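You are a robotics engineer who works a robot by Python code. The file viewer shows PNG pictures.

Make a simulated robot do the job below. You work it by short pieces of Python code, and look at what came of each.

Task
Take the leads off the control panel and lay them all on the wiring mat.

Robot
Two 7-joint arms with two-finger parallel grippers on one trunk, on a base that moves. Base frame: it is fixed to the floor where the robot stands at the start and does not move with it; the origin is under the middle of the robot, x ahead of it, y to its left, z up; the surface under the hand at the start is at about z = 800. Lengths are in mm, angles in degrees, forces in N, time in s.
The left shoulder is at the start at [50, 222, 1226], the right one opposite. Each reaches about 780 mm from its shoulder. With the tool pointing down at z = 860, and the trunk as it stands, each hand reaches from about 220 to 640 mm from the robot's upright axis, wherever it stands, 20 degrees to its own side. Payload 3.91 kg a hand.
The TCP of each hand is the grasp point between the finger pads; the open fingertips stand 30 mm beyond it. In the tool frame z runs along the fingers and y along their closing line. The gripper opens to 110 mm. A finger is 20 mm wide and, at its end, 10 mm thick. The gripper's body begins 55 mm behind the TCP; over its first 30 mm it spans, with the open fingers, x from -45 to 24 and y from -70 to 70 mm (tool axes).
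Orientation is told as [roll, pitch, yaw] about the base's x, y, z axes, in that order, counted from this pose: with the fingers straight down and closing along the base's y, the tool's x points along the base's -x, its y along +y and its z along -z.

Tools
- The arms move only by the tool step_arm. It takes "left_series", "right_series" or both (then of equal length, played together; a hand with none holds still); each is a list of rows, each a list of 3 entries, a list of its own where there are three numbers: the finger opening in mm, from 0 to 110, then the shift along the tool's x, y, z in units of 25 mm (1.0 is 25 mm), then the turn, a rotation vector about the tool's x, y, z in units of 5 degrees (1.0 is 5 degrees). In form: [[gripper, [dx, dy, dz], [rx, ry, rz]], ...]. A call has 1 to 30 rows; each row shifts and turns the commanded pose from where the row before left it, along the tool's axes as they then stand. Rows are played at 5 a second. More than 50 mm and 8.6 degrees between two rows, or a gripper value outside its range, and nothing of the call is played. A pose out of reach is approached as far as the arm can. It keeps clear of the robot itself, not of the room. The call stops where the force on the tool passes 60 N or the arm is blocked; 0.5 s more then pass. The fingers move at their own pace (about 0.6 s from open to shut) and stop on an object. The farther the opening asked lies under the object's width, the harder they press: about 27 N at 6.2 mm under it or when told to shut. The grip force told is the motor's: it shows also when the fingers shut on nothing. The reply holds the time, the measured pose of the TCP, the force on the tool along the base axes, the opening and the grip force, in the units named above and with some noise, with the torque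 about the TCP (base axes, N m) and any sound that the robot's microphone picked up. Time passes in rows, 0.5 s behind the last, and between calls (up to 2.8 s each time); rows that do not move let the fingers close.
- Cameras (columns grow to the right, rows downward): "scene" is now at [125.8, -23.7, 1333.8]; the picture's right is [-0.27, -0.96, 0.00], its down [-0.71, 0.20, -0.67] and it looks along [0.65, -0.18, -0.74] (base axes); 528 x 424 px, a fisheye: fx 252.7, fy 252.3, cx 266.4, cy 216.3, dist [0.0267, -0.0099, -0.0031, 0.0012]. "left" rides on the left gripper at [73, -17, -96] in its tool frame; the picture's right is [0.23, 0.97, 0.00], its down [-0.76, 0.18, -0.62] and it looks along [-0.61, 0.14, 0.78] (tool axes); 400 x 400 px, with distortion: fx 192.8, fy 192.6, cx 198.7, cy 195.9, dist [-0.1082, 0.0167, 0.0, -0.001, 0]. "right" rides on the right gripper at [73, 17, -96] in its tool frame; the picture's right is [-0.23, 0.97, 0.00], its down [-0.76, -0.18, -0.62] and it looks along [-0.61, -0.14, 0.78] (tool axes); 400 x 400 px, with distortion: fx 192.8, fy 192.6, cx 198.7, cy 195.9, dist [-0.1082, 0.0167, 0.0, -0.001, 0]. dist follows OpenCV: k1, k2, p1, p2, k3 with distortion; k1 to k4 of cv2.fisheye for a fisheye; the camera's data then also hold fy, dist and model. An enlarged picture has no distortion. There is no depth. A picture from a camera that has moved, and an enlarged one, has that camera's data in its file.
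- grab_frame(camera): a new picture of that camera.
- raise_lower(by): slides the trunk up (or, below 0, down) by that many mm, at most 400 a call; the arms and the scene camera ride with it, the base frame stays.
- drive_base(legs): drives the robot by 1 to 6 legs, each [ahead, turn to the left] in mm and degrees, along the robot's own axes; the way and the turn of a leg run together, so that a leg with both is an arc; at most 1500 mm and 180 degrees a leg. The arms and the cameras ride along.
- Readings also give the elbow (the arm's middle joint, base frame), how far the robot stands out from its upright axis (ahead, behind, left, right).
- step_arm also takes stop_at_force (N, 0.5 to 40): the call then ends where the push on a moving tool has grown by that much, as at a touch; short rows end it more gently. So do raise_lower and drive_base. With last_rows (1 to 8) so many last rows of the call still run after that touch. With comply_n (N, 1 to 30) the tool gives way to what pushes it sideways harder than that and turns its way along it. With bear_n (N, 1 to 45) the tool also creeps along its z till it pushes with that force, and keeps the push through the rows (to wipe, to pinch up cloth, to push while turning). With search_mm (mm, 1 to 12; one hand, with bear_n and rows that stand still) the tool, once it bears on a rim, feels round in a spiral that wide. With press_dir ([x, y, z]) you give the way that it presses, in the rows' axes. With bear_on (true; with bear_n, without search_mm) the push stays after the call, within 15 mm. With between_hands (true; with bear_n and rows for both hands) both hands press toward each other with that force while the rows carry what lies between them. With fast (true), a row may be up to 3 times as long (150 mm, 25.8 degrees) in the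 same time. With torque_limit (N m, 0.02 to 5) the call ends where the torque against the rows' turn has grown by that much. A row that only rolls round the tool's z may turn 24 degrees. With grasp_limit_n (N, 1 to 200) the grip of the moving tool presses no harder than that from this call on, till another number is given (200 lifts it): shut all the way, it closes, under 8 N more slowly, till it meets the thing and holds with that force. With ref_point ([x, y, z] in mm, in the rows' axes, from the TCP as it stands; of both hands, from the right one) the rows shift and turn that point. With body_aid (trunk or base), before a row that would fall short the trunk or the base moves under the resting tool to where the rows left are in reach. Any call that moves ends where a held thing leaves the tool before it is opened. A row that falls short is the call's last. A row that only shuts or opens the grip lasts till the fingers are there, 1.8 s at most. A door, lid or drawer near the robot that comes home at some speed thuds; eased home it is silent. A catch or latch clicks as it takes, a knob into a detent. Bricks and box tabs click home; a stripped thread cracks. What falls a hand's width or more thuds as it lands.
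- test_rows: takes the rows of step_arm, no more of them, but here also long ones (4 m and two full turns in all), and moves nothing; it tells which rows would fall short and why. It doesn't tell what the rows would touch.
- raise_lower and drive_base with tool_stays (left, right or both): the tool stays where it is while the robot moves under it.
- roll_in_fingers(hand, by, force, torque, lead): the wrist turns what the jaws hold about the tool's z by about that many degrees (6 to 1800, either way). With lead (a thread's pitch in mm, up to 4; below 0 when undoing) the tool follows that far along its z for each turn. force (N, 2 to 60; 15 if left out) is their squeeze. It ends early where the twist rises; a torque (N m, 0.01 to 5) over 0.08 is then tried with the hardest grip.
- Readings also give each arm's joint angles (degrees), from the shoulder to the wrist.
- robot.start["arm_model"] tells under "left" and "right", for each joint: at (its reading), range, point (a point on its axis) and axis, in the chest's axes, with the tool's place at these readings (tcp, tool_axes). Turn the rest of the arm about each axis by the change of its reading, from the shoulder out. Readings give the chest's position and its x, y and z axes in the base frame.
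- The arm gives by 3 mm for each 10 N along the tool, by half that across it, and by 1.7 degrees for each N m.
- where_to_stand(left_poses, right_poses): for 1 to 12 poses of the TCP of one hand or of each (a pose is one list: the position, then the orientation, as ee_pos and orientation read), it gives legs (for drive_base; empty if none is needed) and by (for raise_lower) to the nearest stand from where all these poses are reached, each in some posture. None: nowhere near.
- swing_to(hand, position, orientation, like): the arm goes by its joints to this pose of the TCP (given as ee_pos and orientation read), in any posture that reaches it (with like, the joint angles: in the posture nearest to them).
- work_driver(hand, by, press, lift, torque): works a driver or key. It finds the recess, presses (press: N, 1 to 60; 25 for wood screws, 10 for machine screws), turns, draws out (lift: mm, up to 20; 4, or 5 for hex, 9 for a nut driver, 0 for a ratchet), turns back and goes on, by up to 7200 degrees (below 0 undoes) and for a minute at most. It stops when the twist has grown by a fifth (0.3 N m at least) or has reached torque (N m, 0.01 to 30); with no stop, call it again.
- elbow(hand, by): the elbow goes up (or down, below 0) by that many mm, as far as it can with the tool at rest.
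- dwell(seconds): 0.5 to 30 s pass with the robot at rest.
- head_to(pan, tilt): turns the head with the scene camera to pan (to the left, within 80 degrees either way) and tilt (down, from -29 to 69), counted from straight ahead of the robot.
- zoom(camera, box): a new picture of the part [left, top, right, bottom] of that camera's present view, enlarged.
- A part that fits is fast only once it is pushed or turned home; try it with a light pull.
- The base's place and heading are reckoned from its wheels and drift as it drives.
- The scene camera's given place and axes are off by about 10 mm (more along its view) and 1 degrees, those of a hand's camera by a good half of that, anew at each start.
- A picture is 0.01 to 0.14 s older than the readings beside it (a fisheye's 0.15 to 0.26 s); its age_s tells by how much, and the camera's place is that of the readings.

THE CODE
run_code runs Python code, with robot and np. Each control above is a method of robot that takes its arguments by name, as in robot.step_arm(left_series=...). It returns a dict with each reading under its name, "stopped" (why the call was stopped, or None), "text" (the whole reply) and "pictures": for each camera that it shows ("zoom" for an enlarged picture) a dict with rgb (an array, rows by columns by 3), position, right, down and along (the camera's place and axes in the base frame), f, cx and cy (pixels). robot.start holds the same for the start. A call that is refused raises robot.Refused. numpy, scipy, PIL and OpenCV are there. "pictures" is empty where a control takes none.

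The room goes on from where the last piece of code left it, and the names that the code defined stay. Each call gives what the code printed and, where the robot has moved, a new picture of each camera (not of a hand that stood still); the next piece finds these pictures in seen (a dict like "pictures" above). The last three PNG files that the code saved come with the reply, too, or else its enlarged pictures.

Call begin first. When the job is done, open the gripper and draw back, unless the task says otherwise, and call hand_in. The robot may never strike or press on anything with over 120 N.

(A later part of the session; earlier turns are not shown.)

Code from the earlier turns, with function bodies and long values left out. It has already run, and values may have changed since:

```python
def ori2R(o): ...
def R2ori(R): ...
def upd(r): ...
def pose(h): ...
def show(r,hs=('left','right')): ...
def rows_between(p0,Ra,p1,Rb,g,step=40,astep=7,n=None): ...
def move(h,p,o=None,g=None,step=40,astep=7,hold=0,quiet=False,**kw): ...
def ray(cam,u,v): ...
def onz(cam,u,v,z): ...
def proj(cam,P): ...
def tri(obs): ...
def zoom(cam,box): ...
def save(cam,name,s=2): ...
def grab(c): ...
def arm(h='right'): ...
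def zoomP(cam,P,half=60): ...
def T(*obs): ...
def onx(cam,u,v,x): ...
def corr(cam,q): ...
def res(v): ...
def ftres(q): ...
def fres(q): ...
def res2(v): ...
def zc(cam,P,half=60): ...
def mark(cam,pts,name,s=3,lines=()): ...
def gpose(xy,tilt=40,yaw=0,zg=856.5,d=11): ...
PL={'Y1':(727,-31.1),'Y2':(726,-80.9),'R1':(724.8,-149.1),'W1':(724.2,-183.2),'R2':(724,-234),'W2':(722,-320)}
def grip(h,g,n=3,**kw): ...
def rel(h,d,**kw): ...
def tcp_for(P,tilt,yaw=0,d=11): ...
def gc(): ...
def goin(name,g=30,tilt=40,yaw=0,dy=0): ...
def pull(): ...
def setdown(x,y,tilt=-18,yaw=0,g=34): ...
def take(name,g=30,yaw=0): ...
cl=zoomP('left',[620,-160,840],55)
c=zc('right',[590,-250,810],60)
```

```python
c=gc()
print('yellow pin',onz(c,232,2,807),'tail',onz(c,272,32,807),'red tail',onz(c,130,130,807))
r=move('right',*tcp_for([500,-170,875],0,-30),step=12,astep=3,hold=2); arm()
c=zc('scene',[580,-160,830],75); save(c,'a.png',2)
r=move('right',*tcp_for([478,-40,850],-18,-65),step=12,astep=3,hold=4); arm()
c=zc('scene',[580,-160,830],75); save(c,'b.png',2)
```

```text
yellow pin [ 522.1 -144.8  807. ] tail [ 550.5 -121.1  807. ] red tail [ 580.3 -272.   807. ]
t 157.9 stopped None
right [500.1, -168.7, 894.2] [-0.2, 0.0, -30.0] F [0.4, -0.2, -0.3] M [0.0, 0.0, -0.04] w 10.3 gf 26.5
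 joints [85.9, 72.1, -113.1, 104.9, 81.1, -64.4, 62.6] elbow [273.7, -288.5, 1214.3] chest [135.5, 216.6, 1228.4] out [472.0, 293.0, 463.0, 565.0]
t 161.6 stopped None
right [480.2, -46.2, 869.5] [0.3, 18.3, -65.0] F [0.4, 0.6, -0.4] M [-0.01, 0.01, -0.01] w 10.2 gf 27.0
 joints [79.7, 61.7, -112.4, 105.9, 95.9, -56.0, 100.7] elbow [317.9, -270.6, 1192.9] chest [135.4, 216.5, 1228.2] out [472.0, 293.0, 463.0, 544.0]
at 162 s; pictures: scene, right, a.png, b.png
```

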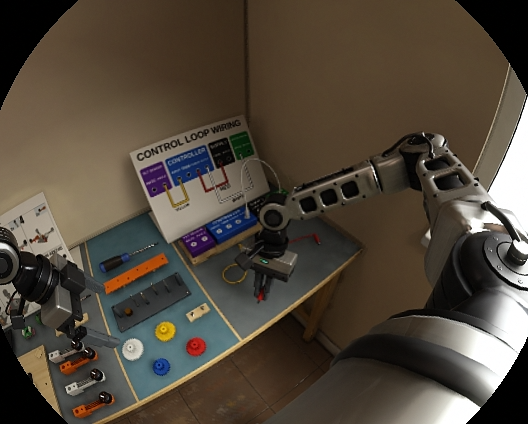

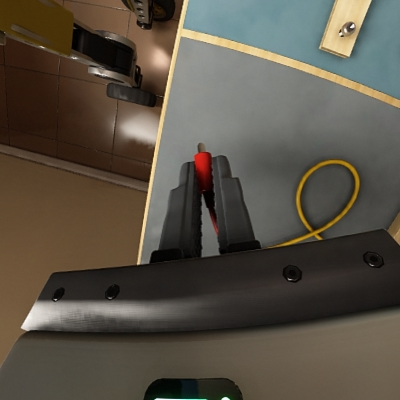

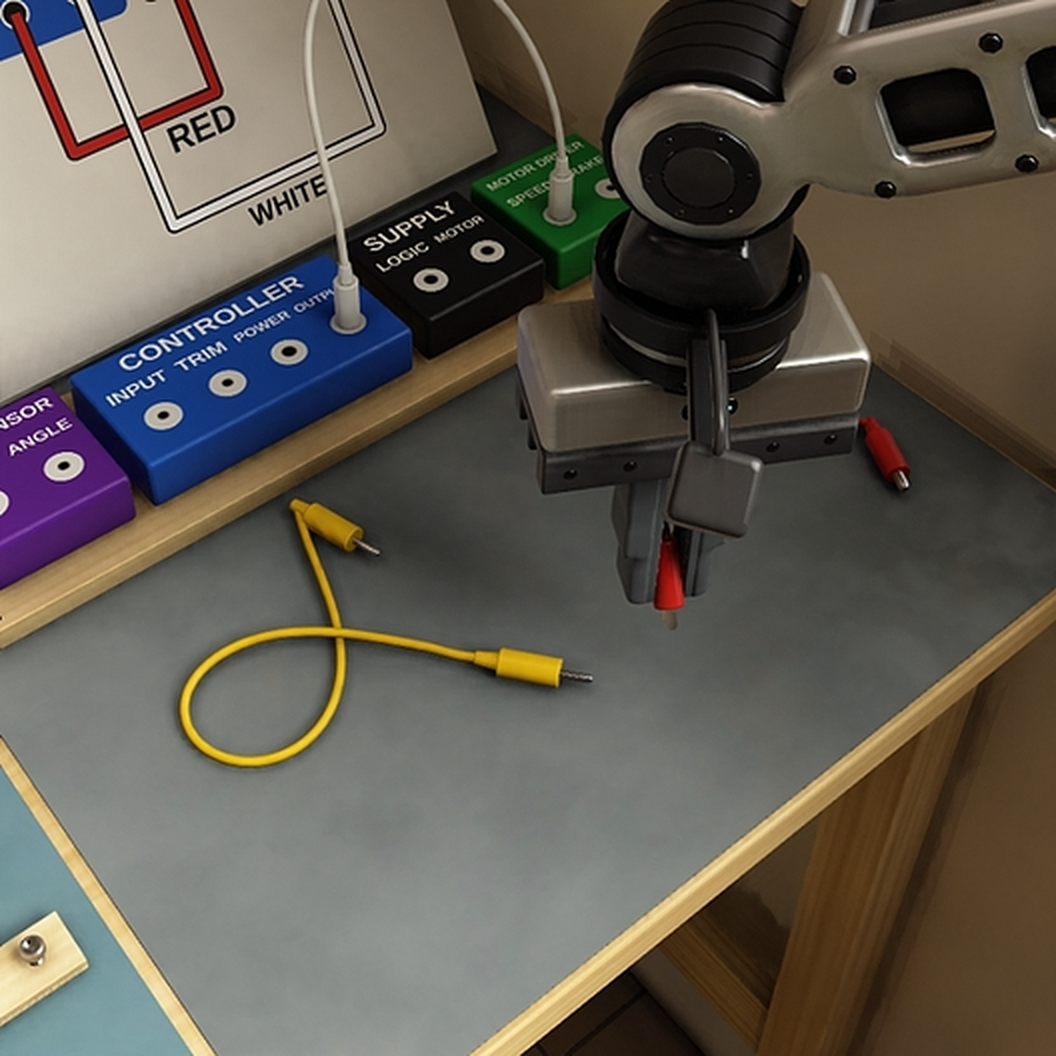

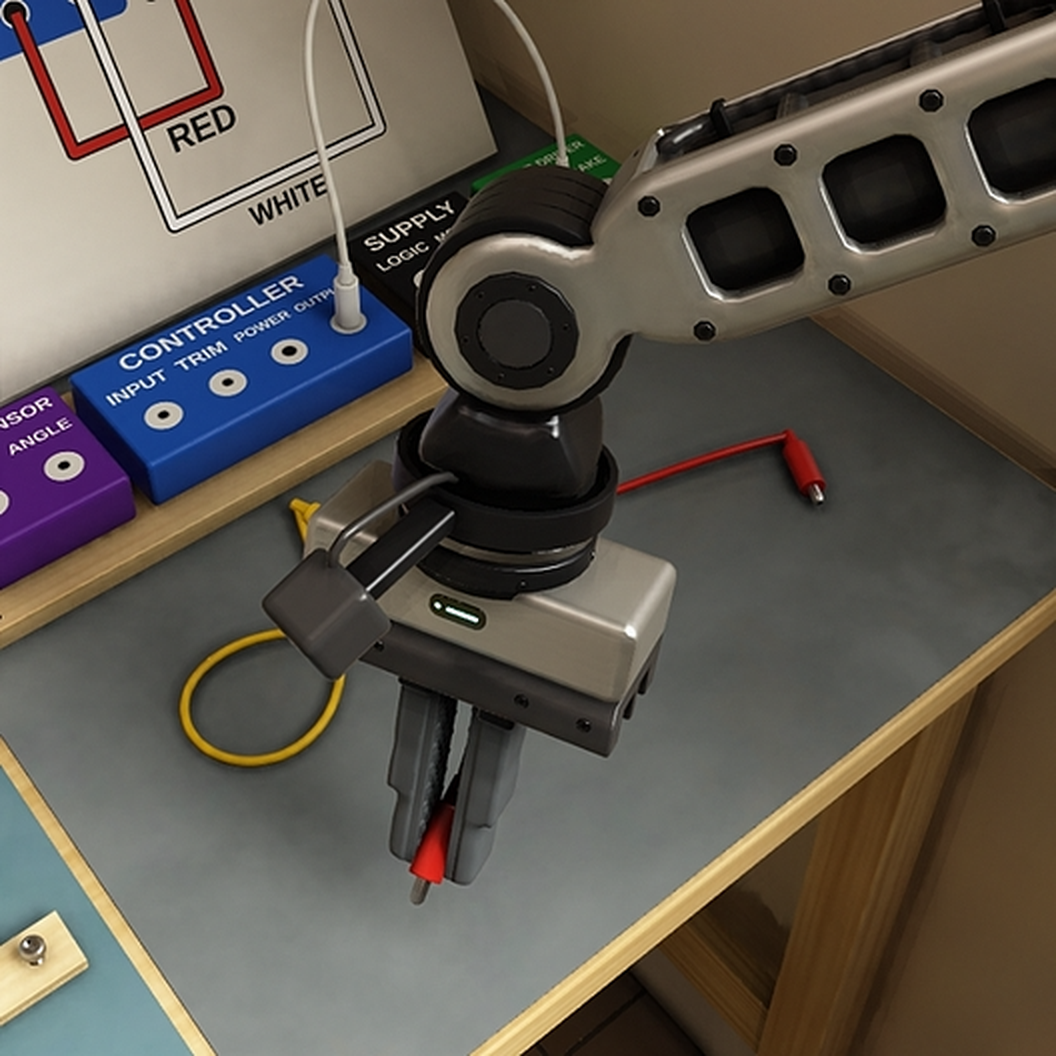

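```python
r=move('right',*tcp_for([472,5,838],-18,-92),step=10,astep=3,hold=4); arm()
c=zc('scene',[560,-140,830],80); save(c,'a.png',2)
cl=zoomP('left',[540,-100,820],60); save(cl,'c.png',2)
```

```text
t 164.3 stopped None
right [472.6, -2.9, 856.6] [0.2, 17.9, -92.0] F [-0.1, 0.2, 0.3] M [-0.02, -0.02, 0.0] w 10.2 gf 26.6
 joints [75.8, 59.9, -112.6, 113.8, 78.9, -46.7, 143.7] elbow [322.4, -265.4, 1178.6] chest [135.4, 216.5, 1228.2] out [472.0, 293.0, 463.0, 539.0]
at 164 s; pictures: scene, right, a.png, c.png
```

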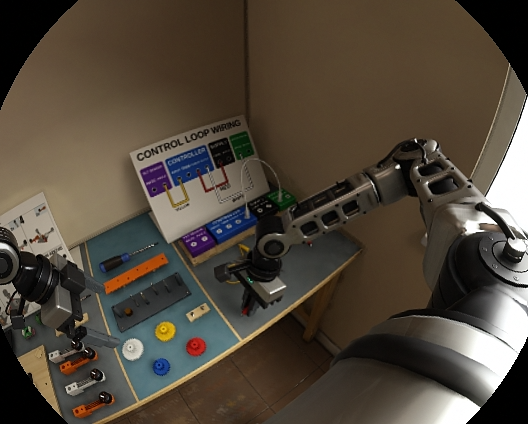

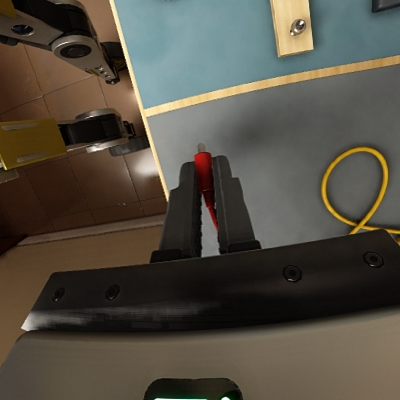

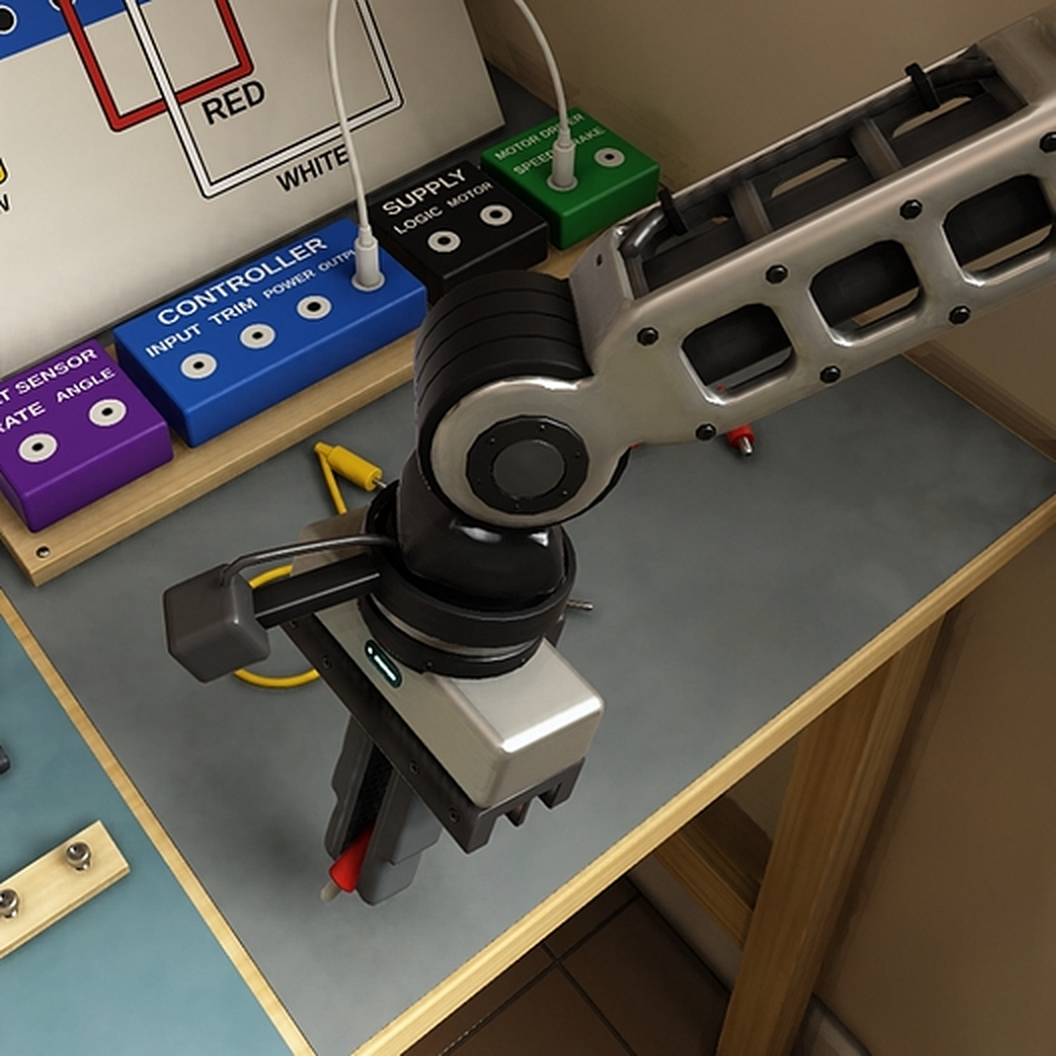

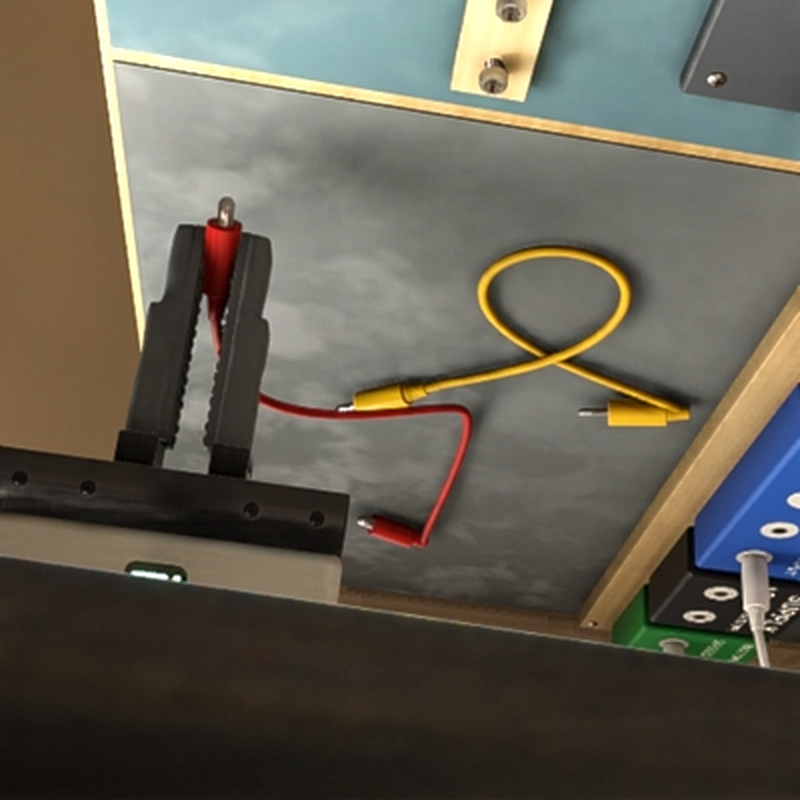

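```python
setdown(470,8,-18,-92); arm()
r=move('right',[480,-60,980],[0,0,-45],step=20,astep=5)
r=move('right',[490,-230,1030],[0,-5,0],step=20,astep=5,hold=2); arm()
c=zc('scene',[560,-140,830],80); save(c,'a.png',2)
cl=zoomP('left',[540,-100,820],60); save(cl,'c.png',2)
```

```text
t 167.0 stopped None
right [470.0, 2.9, 833.6] [0.1, 17.8, -92.0] F [0.5, 0.1, 0.4] M [0.03, 0.03, -0.05] w 10.5 gf 27.4
t 167.9 stopped None
right [469.7, 3.1, 833.4] [0.1, 17.8, -92.0] F [0.9, 0.7, -0.3] M [-0.01, 0.03, 0.0] w 13.9 gf 0.3
t 168.9 stopped None
right [469.7, 3.1, 833.4] [0.1, 17.8, -92.0] F [-0.1, -0.4, 0.4] M [0.0, 0.0, 0.03] w 33.6 gf 0.0
t 170.7 stopped None
right [467.9, 3.5, 884.9] [0.1, 17.8, -92.0] F [-0.3, 0.5, 0.1] M [0.01, 0.0, 0.02] w 33.6 gf 0.0
 joints [80.0, 61.8, -112.4, 118.5, 80.3, -50.0, 145.8] elbow [317.1, -270.6, 1191.9] chest [136.7, 215.7, 1226.7] out [472.0, 293.0, 463.0, 544.0]
t 173.3 stopped None
right [479.5, -61.0, 980.2] [0.0, 0.1, -45.1] F [-0.7, -0.4, -0.7] M [-0.03, 0.0, 0.0] w 33.6 gf 0.1
t 175.9 stopped None
right [492.0, -227.8, 1030.3] [0.0, -4.9, 0.1] F [0.6, -0.2, 0.2] M [-0.02, 0.03, 0.0] w 33.6 gf 0.0
 joints [102.0, 87.0, -103.5, 109.3, 88.4, -83.7, 19.6] elbow [198.1, -307.1, 1231.3] chest [136.3, 215.2, 1225.0] out [472.0, 293.0, 463.0, 576.0]
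at 176 s; pictures: scene, right, a.png, c.png
```

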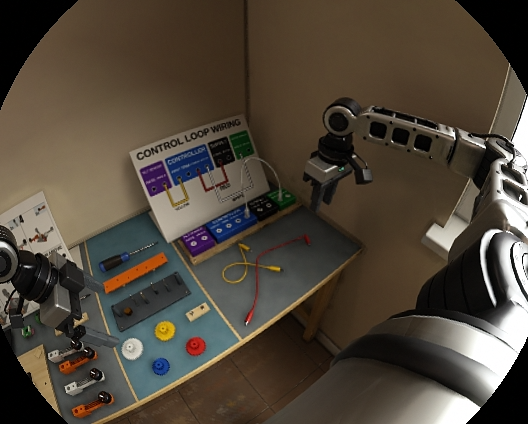

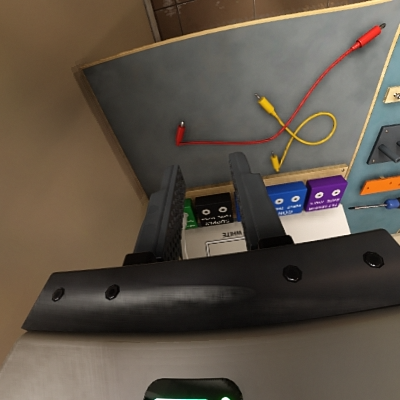

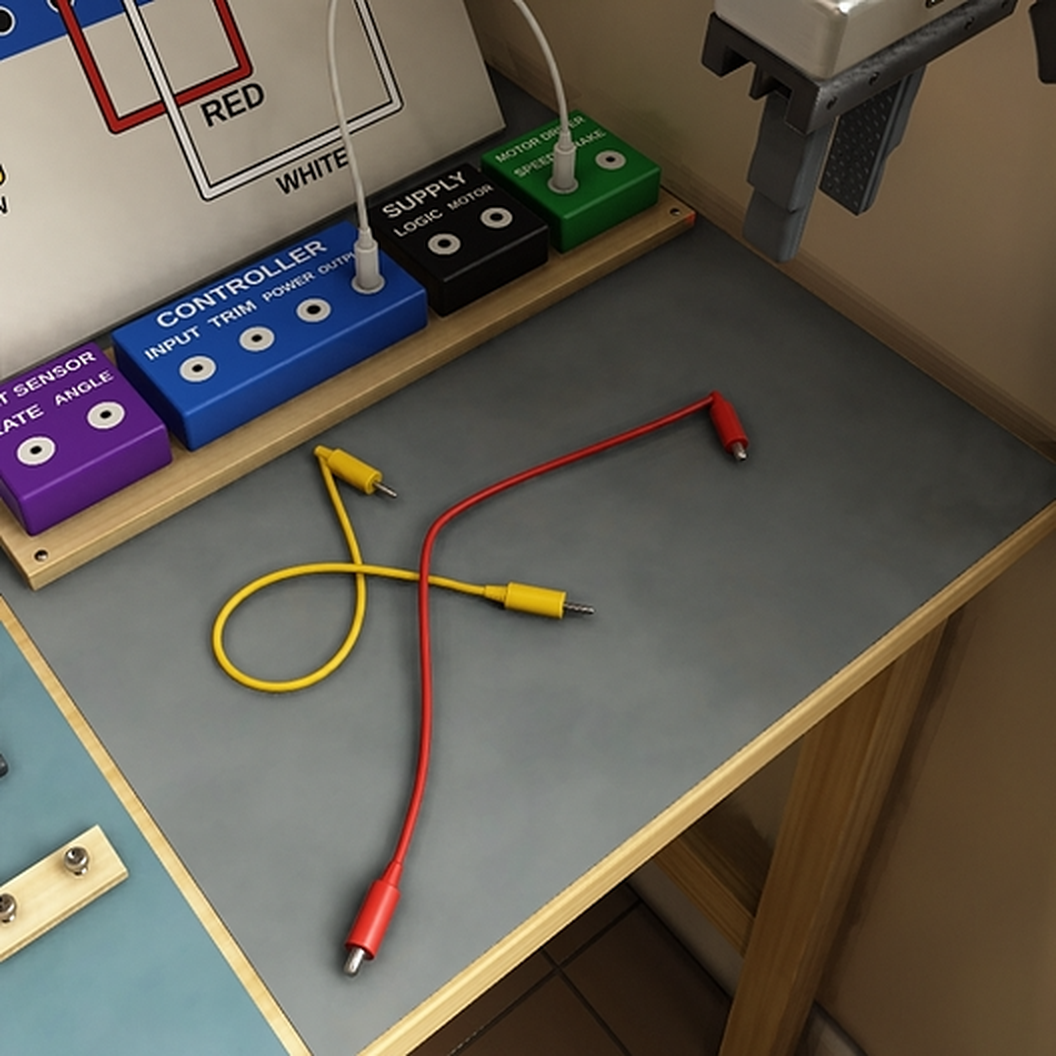

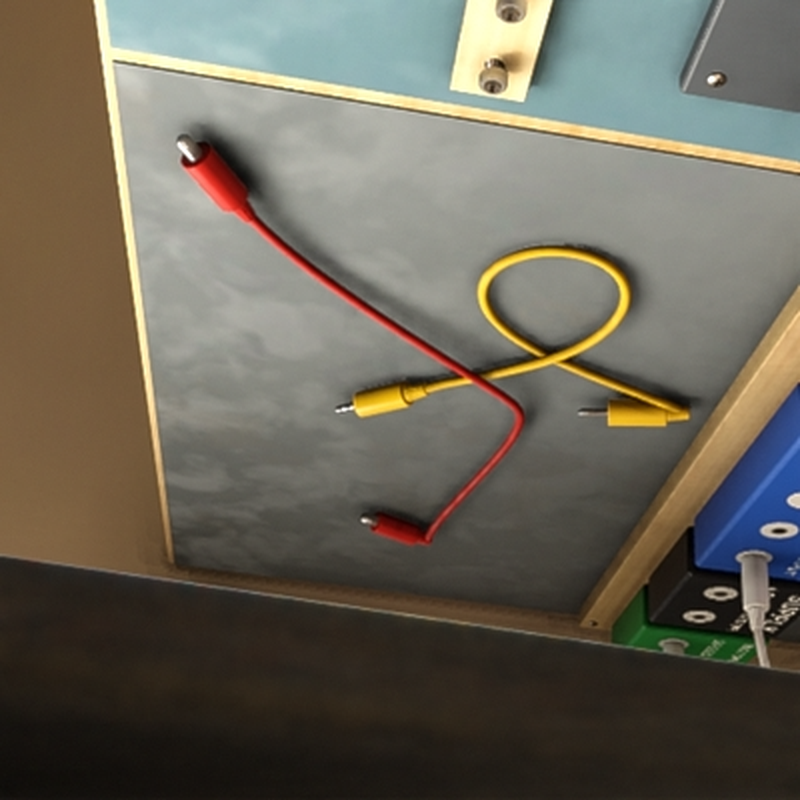

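```python
PL['W2']=(721.5,-319.8)
p,R=gpose(PL['W2'],40,-25)
t=robot.test_rows(right_series=rows_between(*pose('right'),p,R,30)); print(t['text'])
if 'every row' in t['text']:
    r=move('right',[600,-240,985],R,g=30,step=20,astep=4); arm()
    r=move('right',p-50*R[:,2],R,g=30,step=10,hold=2,stop_at_force=6); arm()
    c=zc('right',[*PL['W2'],855],90); mark(c,[[*PL[k],z] for k in ('W2',) for z in (838,874)],'a.png',2)
    c=zc('scene',[640,-320,920],50); save(c,'b.png',2)
```

```text
every row is in reach
t 178.6 stopped None
right [600.3, -241.3, 986.5] [0.1, -40.0, -24.9] F [-0.6, -0.7, -0.9] M [0.0, -0.01, 0.0] w 29.6 gf 0.1
 joints [88.6, 79.0, -107.7, 108.5, 43.3, -52.7, 72.4] elbow [236.1, -302.9, 1220.5] chest [135.8, 216.0, 1229.3] out [518.0, 293.0, 463.0, 573.0]
t 184.2 stopped None
right [681.3, -301.1, 908.2] [0.0, -40.0, -24.7] F [0.1, 0.0, 0.2] M [0.02, -0.03, 0.05] w 29.6 gf 0.1
 joints [78.4, 61.7, -108.4, 73.0, 52.2, -32.9, 63.0] elbow [318.9, -269.4, 1192.3] chest [135.7, 215.9, 1229.3] out [601.0, 293.0, 463.0, 538.0]
at 184 s; pictures: scene, right, a.png, b.png
```

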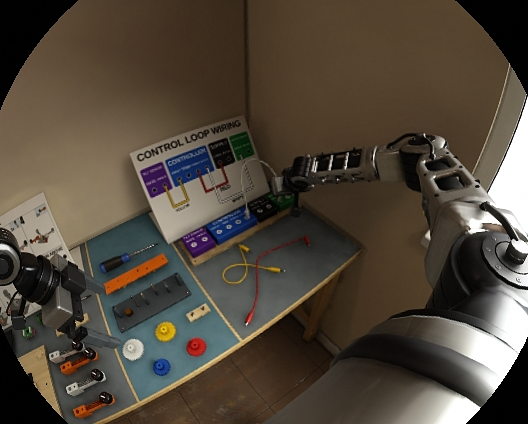

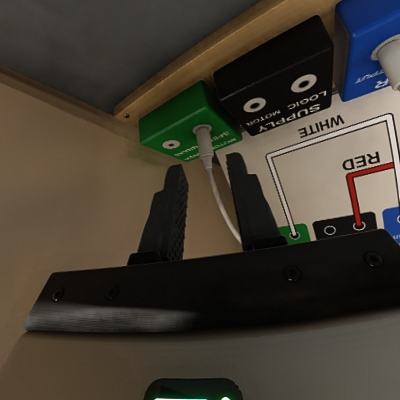

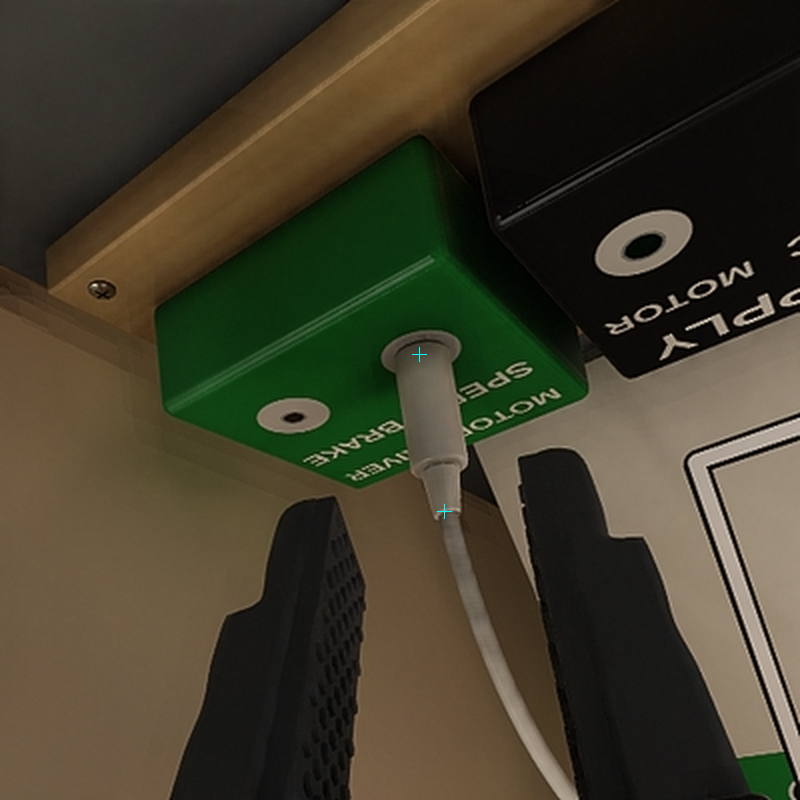

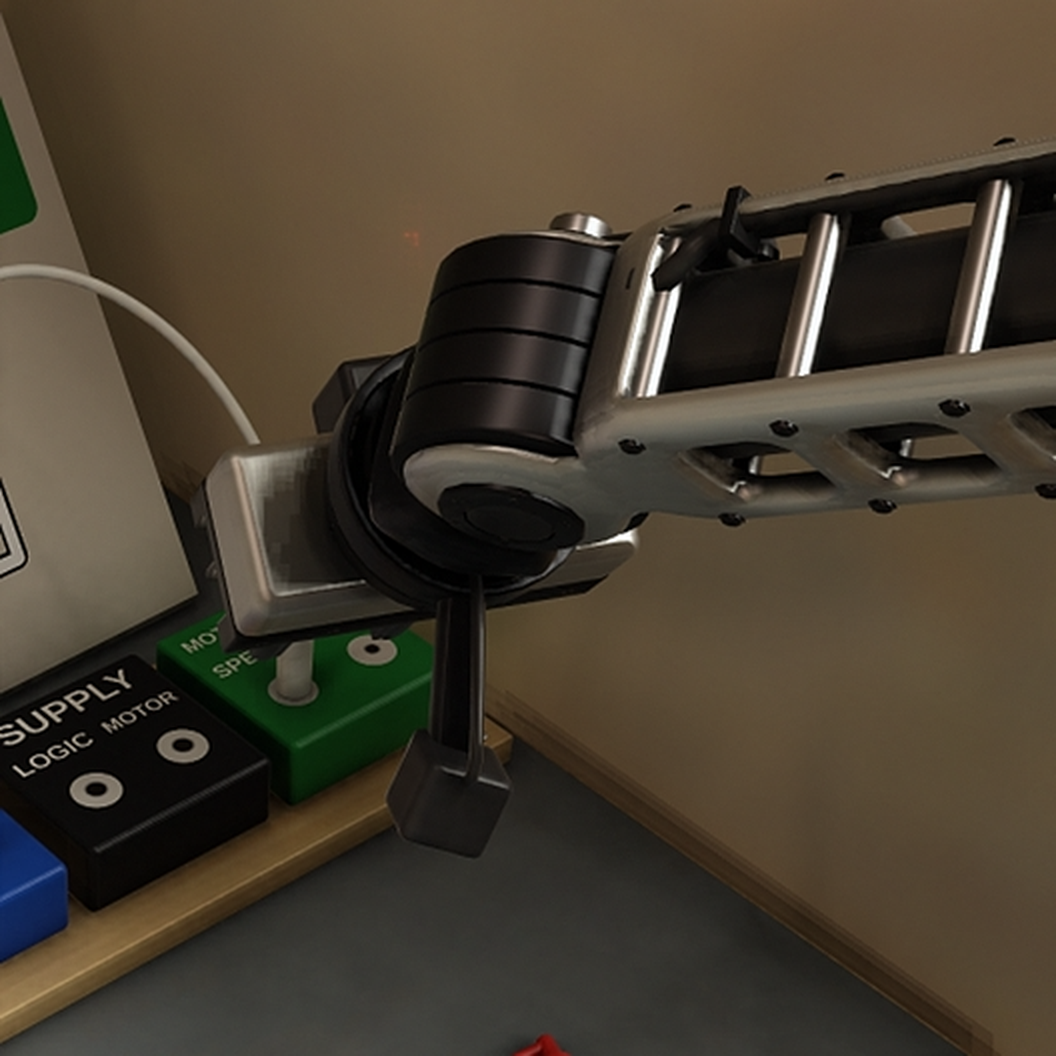

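```python
PL['W2']=(721.7,-319.2)
print(take('W2',g=30,yaw=-25))
c=zc('right',[*PL['W2'],875],70); save(c,'a.png',2)
```

```text
t 186.9 stopped None
right [709.9, -313.9, 871.6] [0.0, -40.0, -25.4] F [0.5, 0.7, 0.4] M [0.02, 0.02, 0.01] w 29.6 gf 0.1
t 188.1 stopped None
right [710.2, -313.9, 872.3] [0.1, -40.0, -25.5] F [1.0, 1.3, -0.2] M [0.1, -0.02, 0.01] w 10.4 gf 26.3
t 190.3 stopped None
right [709.9, -315.1, 889.0] [0.0, -40.0, -25.4] F [-0.1, -0.2, -0.7] M [0.02, 0.01, 0.0] w 10.4 gf 26.7
heard pop
t 191.4 stopped None
right [709.9, -313.8, 907.0] [0.0, -40.0, -25.4] F [-1.1, -0.5, -0.6] M [0.0, -0.03, 0.03] w 10.4 gf 27.1
True
at 191 s; pictures: scene, right, a.png
```

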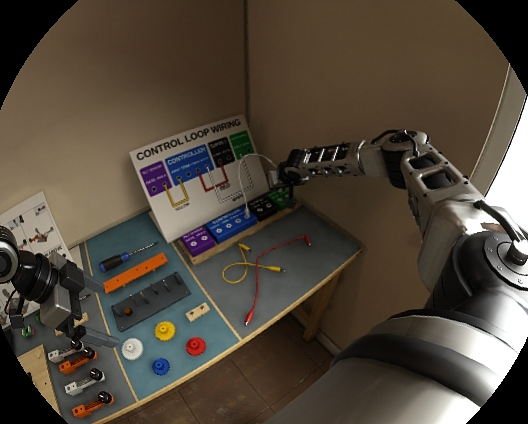

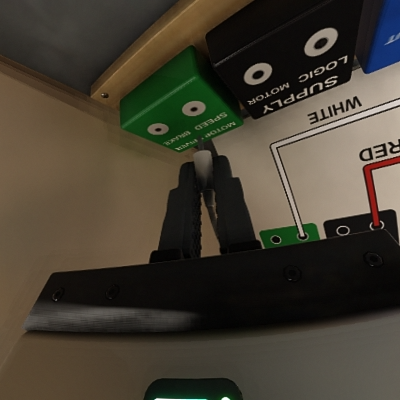

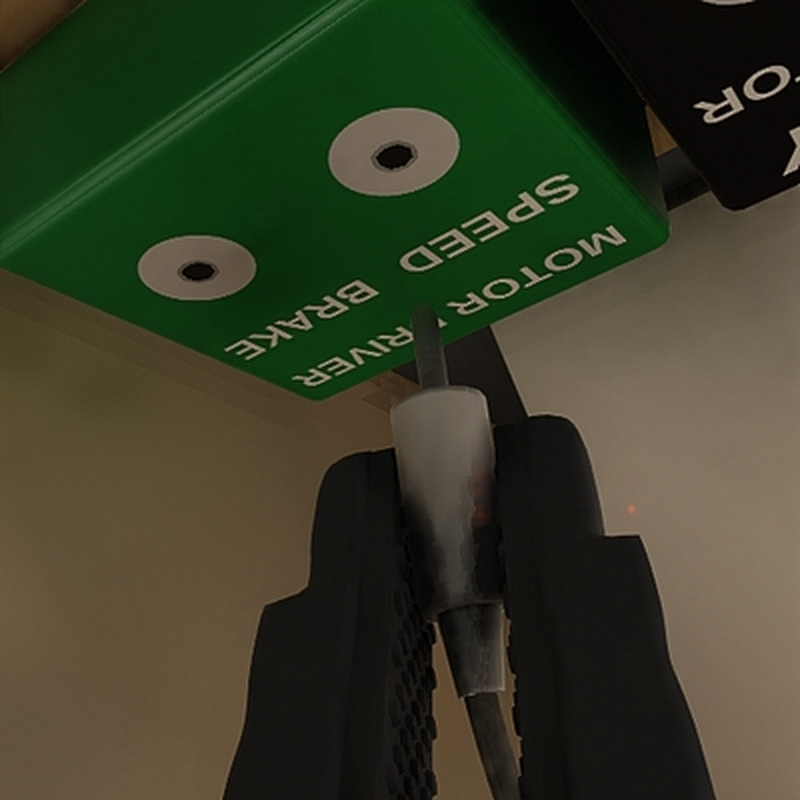

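```python
r=move('right',*tcp_for([640,-270,895],28,-15),step=12,astep=3); arm()
r=move('right',*tcp_for([510,-228,850],-18,10),step=12,astep=3); arm()
setdown(503,-228,-18,10); arm()
r=move('right',[500,-230,1030],[0,-5,0],step=20,astep=4,hold=4); arm()
c=zc('scene',[640,-180,860],65); save(c,'b.png',2)
```

```text
t 193.4 stopped None
right [631.0, -266.8, 914.7] [0.0, -28.2, -14.9] F [-0.9, -0.7, -0.5] M [0.01, 0.0, 0.0] w 10.4 gf 27.1
 joints [89.8, 68.2, -117.5, 84.8, 71.8, -39.2, 42.0] elbow [290.9, -285.7, 1214.6] chest [135.7, 214.8, 1224.2] out [541.0, 293.0, 463.0, 553.0]
t 197.4 stopped None
right [517.5, -227.5, 867.0] [0.2, 18.2, 10.0] F [-0.6, 0.6, -0.8] M [0.03, 0.01, -0.02] w 10.4 gf 27.4
 joints [85.0, 58.3, -118.4, 76.5, 97.3, -75.9, 3.9] elbow [334.7, -259.1, 1199.4] chest [135.7, 214.8, 1224.2] out [510.0, 293.0, 463.0, 532.0]
t 200.6 stopped None
right [509.4, -225.8, 835.0] [0.0, 18.0, 10.0] F [-0.2, 0.1, -0.2] M [-0.01, -0.01, 0.01] w 10.4 gf 27.1
t 201.4 stopped None
right [509.4, -225.8, 835.1] [0.0, 17.9, 10.0] F [0.1, -0.1, -0.3] M [0.02, -0.02, 0.0] w 15.5 gf 0.4
t 202.5 stopped None
right [509.4, -225.7, 835.1] [0.0, 18.1, 10.0] F [0.0, 0.3, 0.2] M [0.01, 0.0, 0.02] w 33.9 gf 0.1
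t 204.2 stopped None
right [509.4, -226.6, 883.5] [-0.1, 17.9, 10.0] F [0.9, 0.3, -1.5] M [-0.02, -0.01, 0.03] w 33.9 gf 0.0
 joints [85.9, 61.2, -116.8, 80.7, 95.2, -77.5, 5.8] elbow [322.5, -269.1, 1209.0] chest [137.0, 215.3, 1229.7] out [501.0, 293.0, 463.0, 539.0]
t 206.7 stopped None
right [500.6, -228.9, 1031.7] [-0.1, -5.0, 0.3] F [-0.7, 0.3, 0.5] M [0.0, -0.02, 0.01] w 33.9 gf 0.0
 joints [101.5, 85.3, -103.8, 107.5, 88.4, -82.8, 19.4] elbow [206.5, -305.5, 1231.2] chest [137.1, 215.3, 1229.7] out [472.0, 293.0, 463.0, 576.0]
at 207 s; pictures: scene, right, b.png
```

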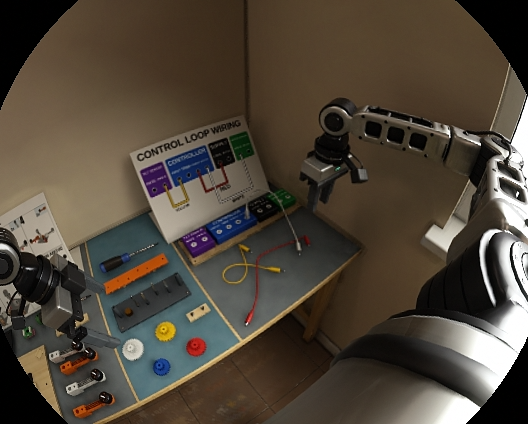

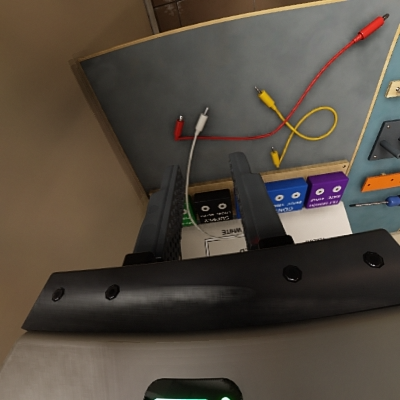

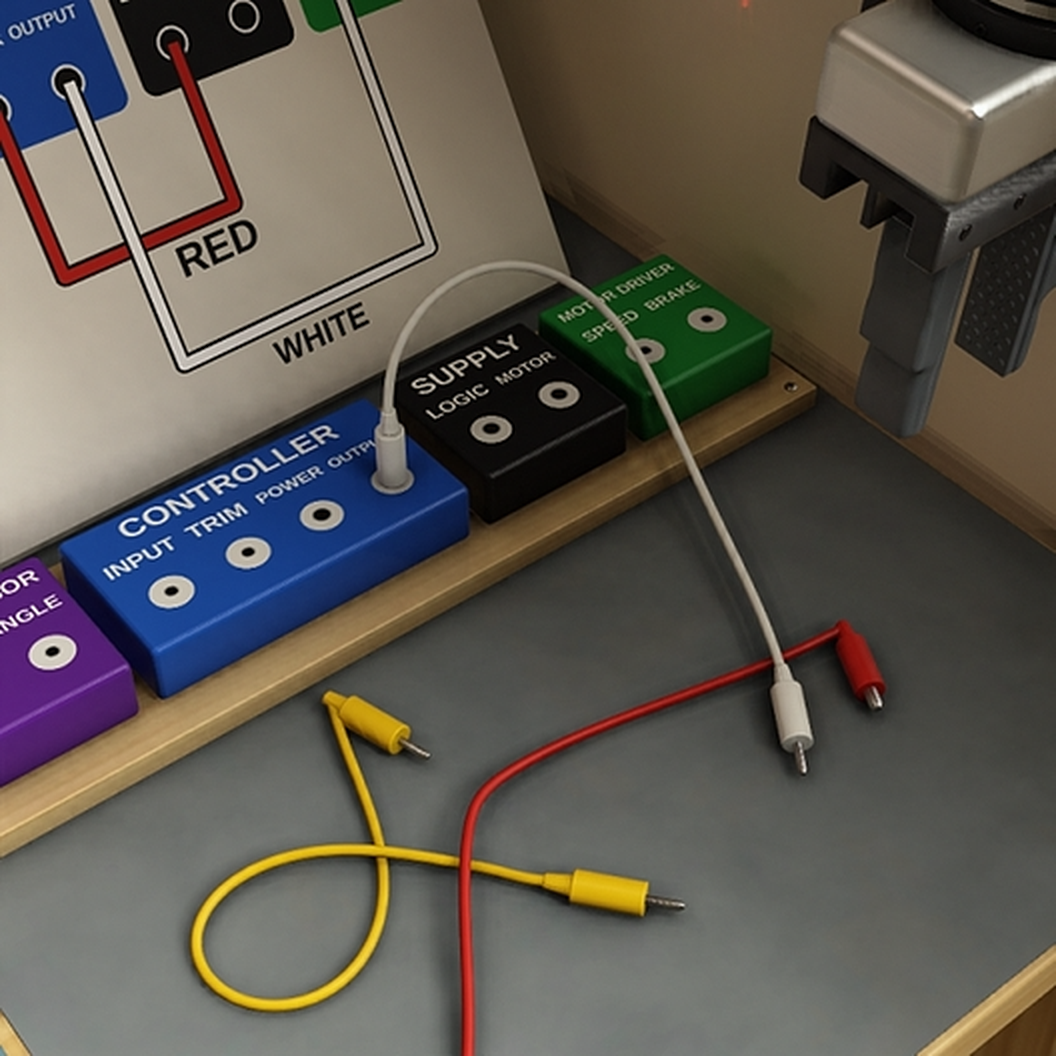

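```python
p,R=gpose(PL['W1'],40,-20)
r=move('right',[590,-135,1010],R,g=30,step=20,astep=4); arm()
r=move('right',p-50*R[:,2],R,g=30,step=12,hold=2); arm()
c=zc('right',[*PL['W1'],855],110); mark(c,[[*PL[k],z] for k in ('W1',) for z in (838,874)],'a.png',2)
```

```text
t 209.4 stopped None
right [589.9, -134.0, 1008.9] [-0.1, -39.8, -20.1] F [0.2, 0.2, 0.1] M [0.0, -0.02, -0.01] w 29.8 gf 0.0
 joints [93.8, 70.8, -110.7, 121.7, 40.6, -65.4, 84.0] elbow [279.7, -289.9, 1231.1] chest [135.9, 215.4, 1231.8] out [501.0, 293.0, 463.0, 564.0]
t 212.2 stopped None
right [681.9, -170.1, 909.4] [-0.5, -40.3, -19.5] F [-0.1, -0.2, -0.4] M [0.01, -0.01, 0.02] w 29.8 gf 0.0
 joints [83.5, 55.1, -114.0, 89.8, 38.4, -45.3, 83.6] elbow [349.0, -249.8, 1196.8] chest [136.0, 215.5, 1226.2] out [596.0, 293.0, 463.0, 525.0]
at 212 s; pictures: scene, right, a.png
```

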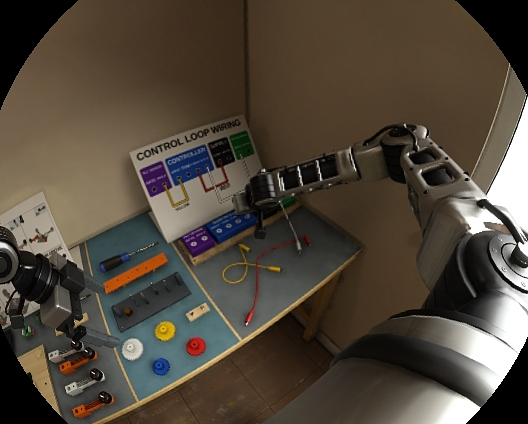

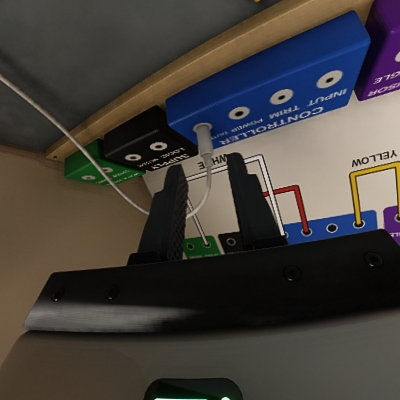

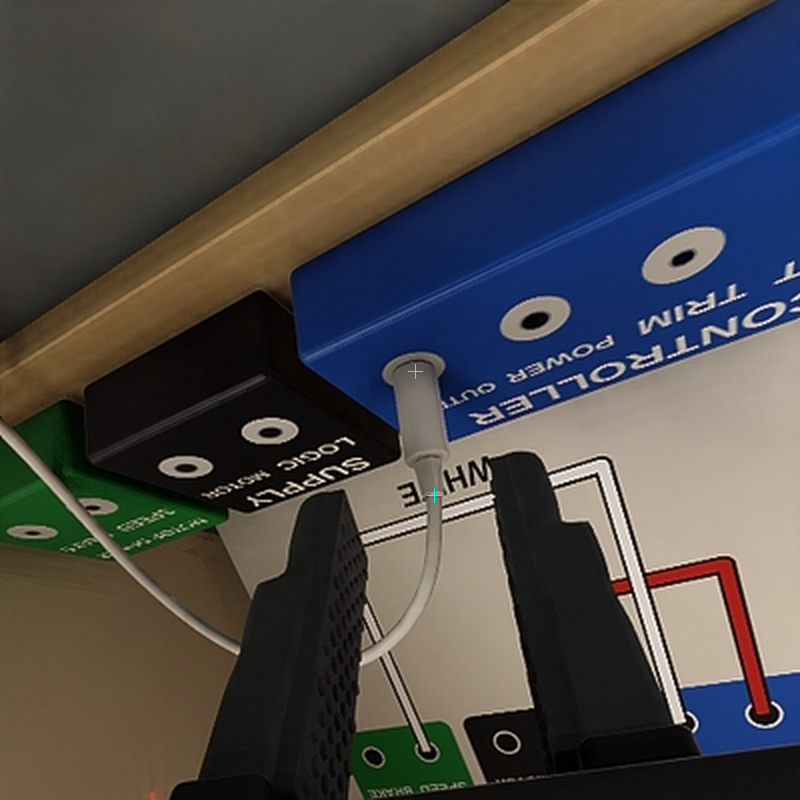

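```python
ok=take('W1',g=28,yaw=-20); print(ok)
if ok:
    r=move('right',*tcp_for([660,-180,900],35,-20),step=10,astep=3)
    r=move('right',*tcp_for([590,-195,895],15,-10),step=10,astep=3,hold=6); arm()
    c=zc('scene',[600,-220,850],60); save(c,'b.png',2)
    cl=zoomP('left',[600,-200,830],50); save(cl,'c.png',2)
```

```text
t 215.2 stopped None
right [712.9, -180.8, 869.9] [-0.1, -40.0, -20.1] F [-0.4, 1.0, 0.7] M [0.01, 0.03, -0.02] w 27.9 gf 0.0
t 215.9 stopped None
right [711.0, -179.1, 871.0] [-0.1, -40.0, -20.1] F [0.8, -0.7, -1.2] M [0.01, -0.01, -0.01] w 27.9 gf 0.0
t 217.1 stopped None
right [710.9, -179.5, 871.0] [-0.2, -39.9, -19.8] F [-2.1, -1.8, 0.3] M [-0.03, 0.03, -0.05] w 10.5 gf 26.9
t 219.3 stopped None
right [712.4, -177.7, 886.9] [0.0, -40.0, -19.9] F [0.0, 0.6, -0.5] M [0.0, -0.03, -0.03] w 10.5 gf 26.9
heard pop
t 220.5 stopped None
right [709.0, -179.6, 909.3] [-0.1, -40.0, -19.8] F [0.7, 0.3, 0.3] M [-0.01, 0.03, 0.02] w 10.5 gf 27.0
True
t 222.2 stopped None
right [649.4, -175.7, 915.6] [0.0, -34.9, -19.9] F [-0.3, 0.1, -1.0] M [-0.02, 0.01, -0.08] w 10.6 gf 26.9
t 225.1 stopped None
right [587.5, -194.5, 913.9] [0.0, -14.9, -9.8] F [0.0, -0.1, -0.2] M [0.01, 0.03, 0.02] w 10.6 gf 27.1
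 joints [94.2, 67.1, -119.2, 95.8, 78.2, -52.9, 41.5] elbow [297.3, -281.6, 1221.3] chest [135.2, 214.1, 1221.1] out [499.0, 293.0, 463.0, 556.0]
at 225 s; pictures: scene, right, b.png, c.png
```

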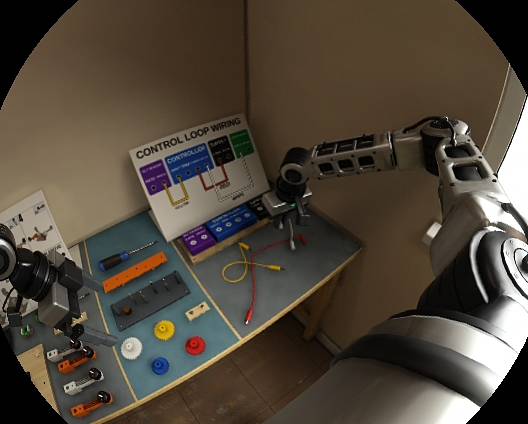

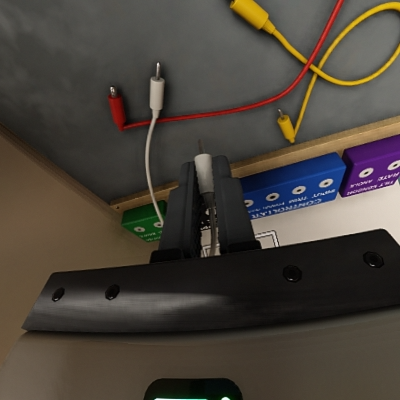

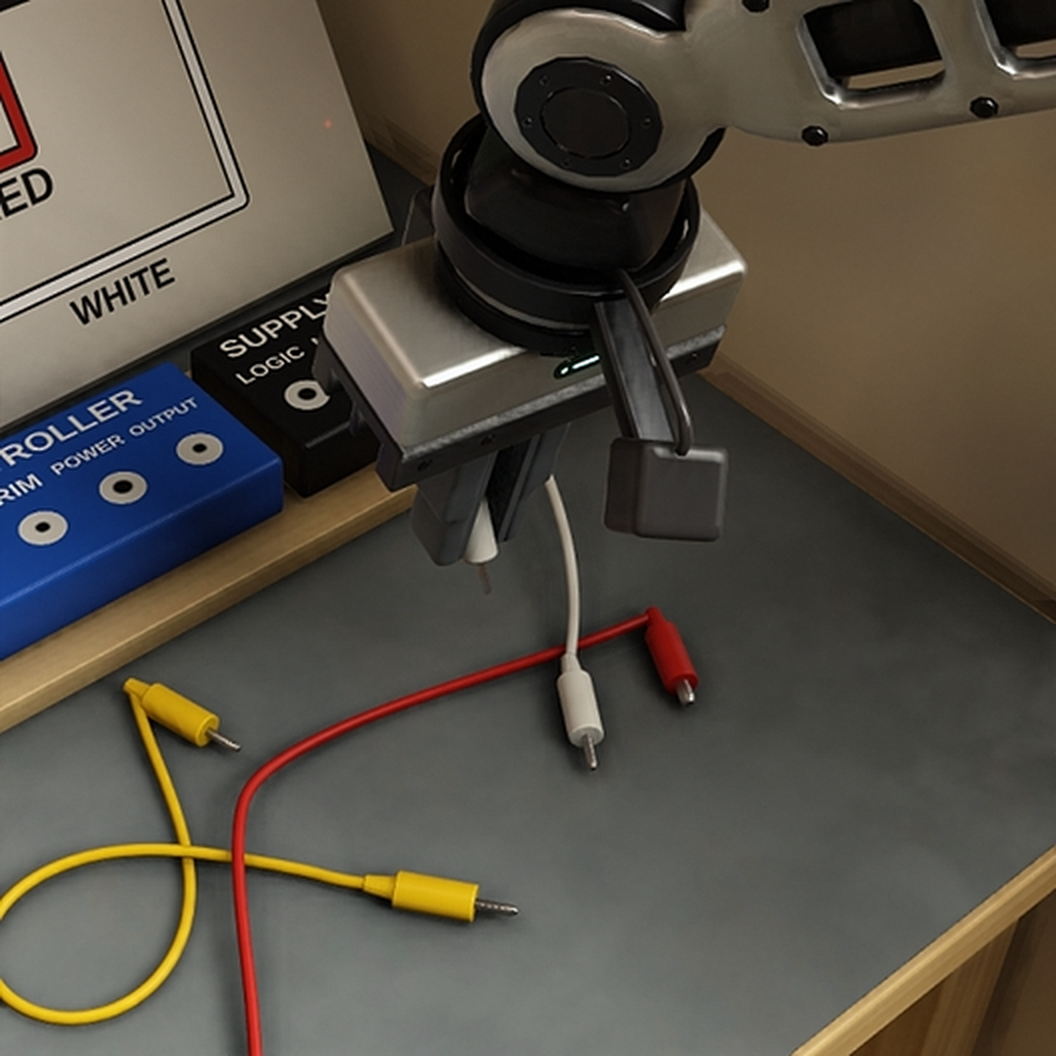

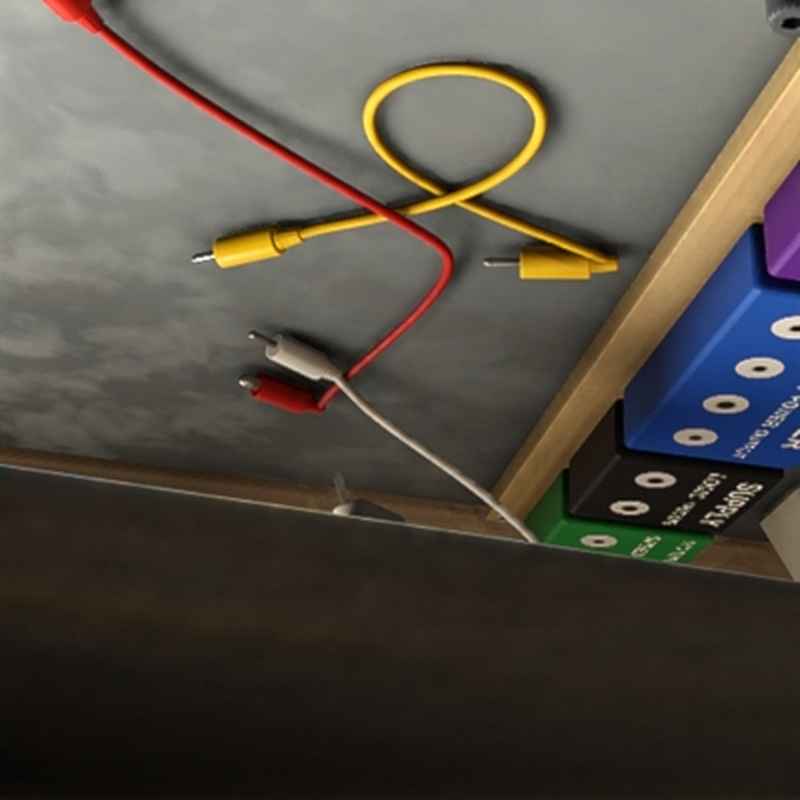

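```python
r=move('right',*tcp_for([500,-150,870],-5,-25),step=10,astep=3,hold=2); arm()
c=zc('scene',[570,-200,830],70); save(c,'a.png',2)
r=move('right',*tcp_for([472,-85,842],-18,-65),step=10,astep=3,hold=5); arm()
c=zc('scene',[570,-200,830],70); save(c,'b.png',2)
cl=zoomP('left',[560,-200,830],50); save(cl,'c.png',2)
```

```text
t 227.6 stopped None
right [502.6, -151.2, 888.2] [-0.2, 5.1, -25.2] F [-0.3, -0.2, -0.3] M [0.0, 0.0, -0.01] w 10.6 gf 27.2
 joints [90.5, 67.4, -118.7, 102.3, 88.4, -65.3, 57.1] elbow [296.0, -281.9, 1212.2] chest [135.3, 214.2, 1221.1] out [472.0, 293.0, 463.0, 558.0]
t 232.2 stopped None
right [471.4, -91.8, 858.5] [0.3, 18.0, -65.1] F [-0.3, -0.1, -0.3] M [-0.01, 0.0, 0.03] w 10.6 gf 26.6
 joints [82.7, 66.2, -118.3, 103.3, 99.3, -54.1, 91.8] elbow [298.6, -278.8, 1197.9] chest [136.3, 215.2, 1226.8] out [472.0, 293.0, 463.0, 556.0]
at 232 s; pictures: scene, right, a.png, b.png, c.png
```

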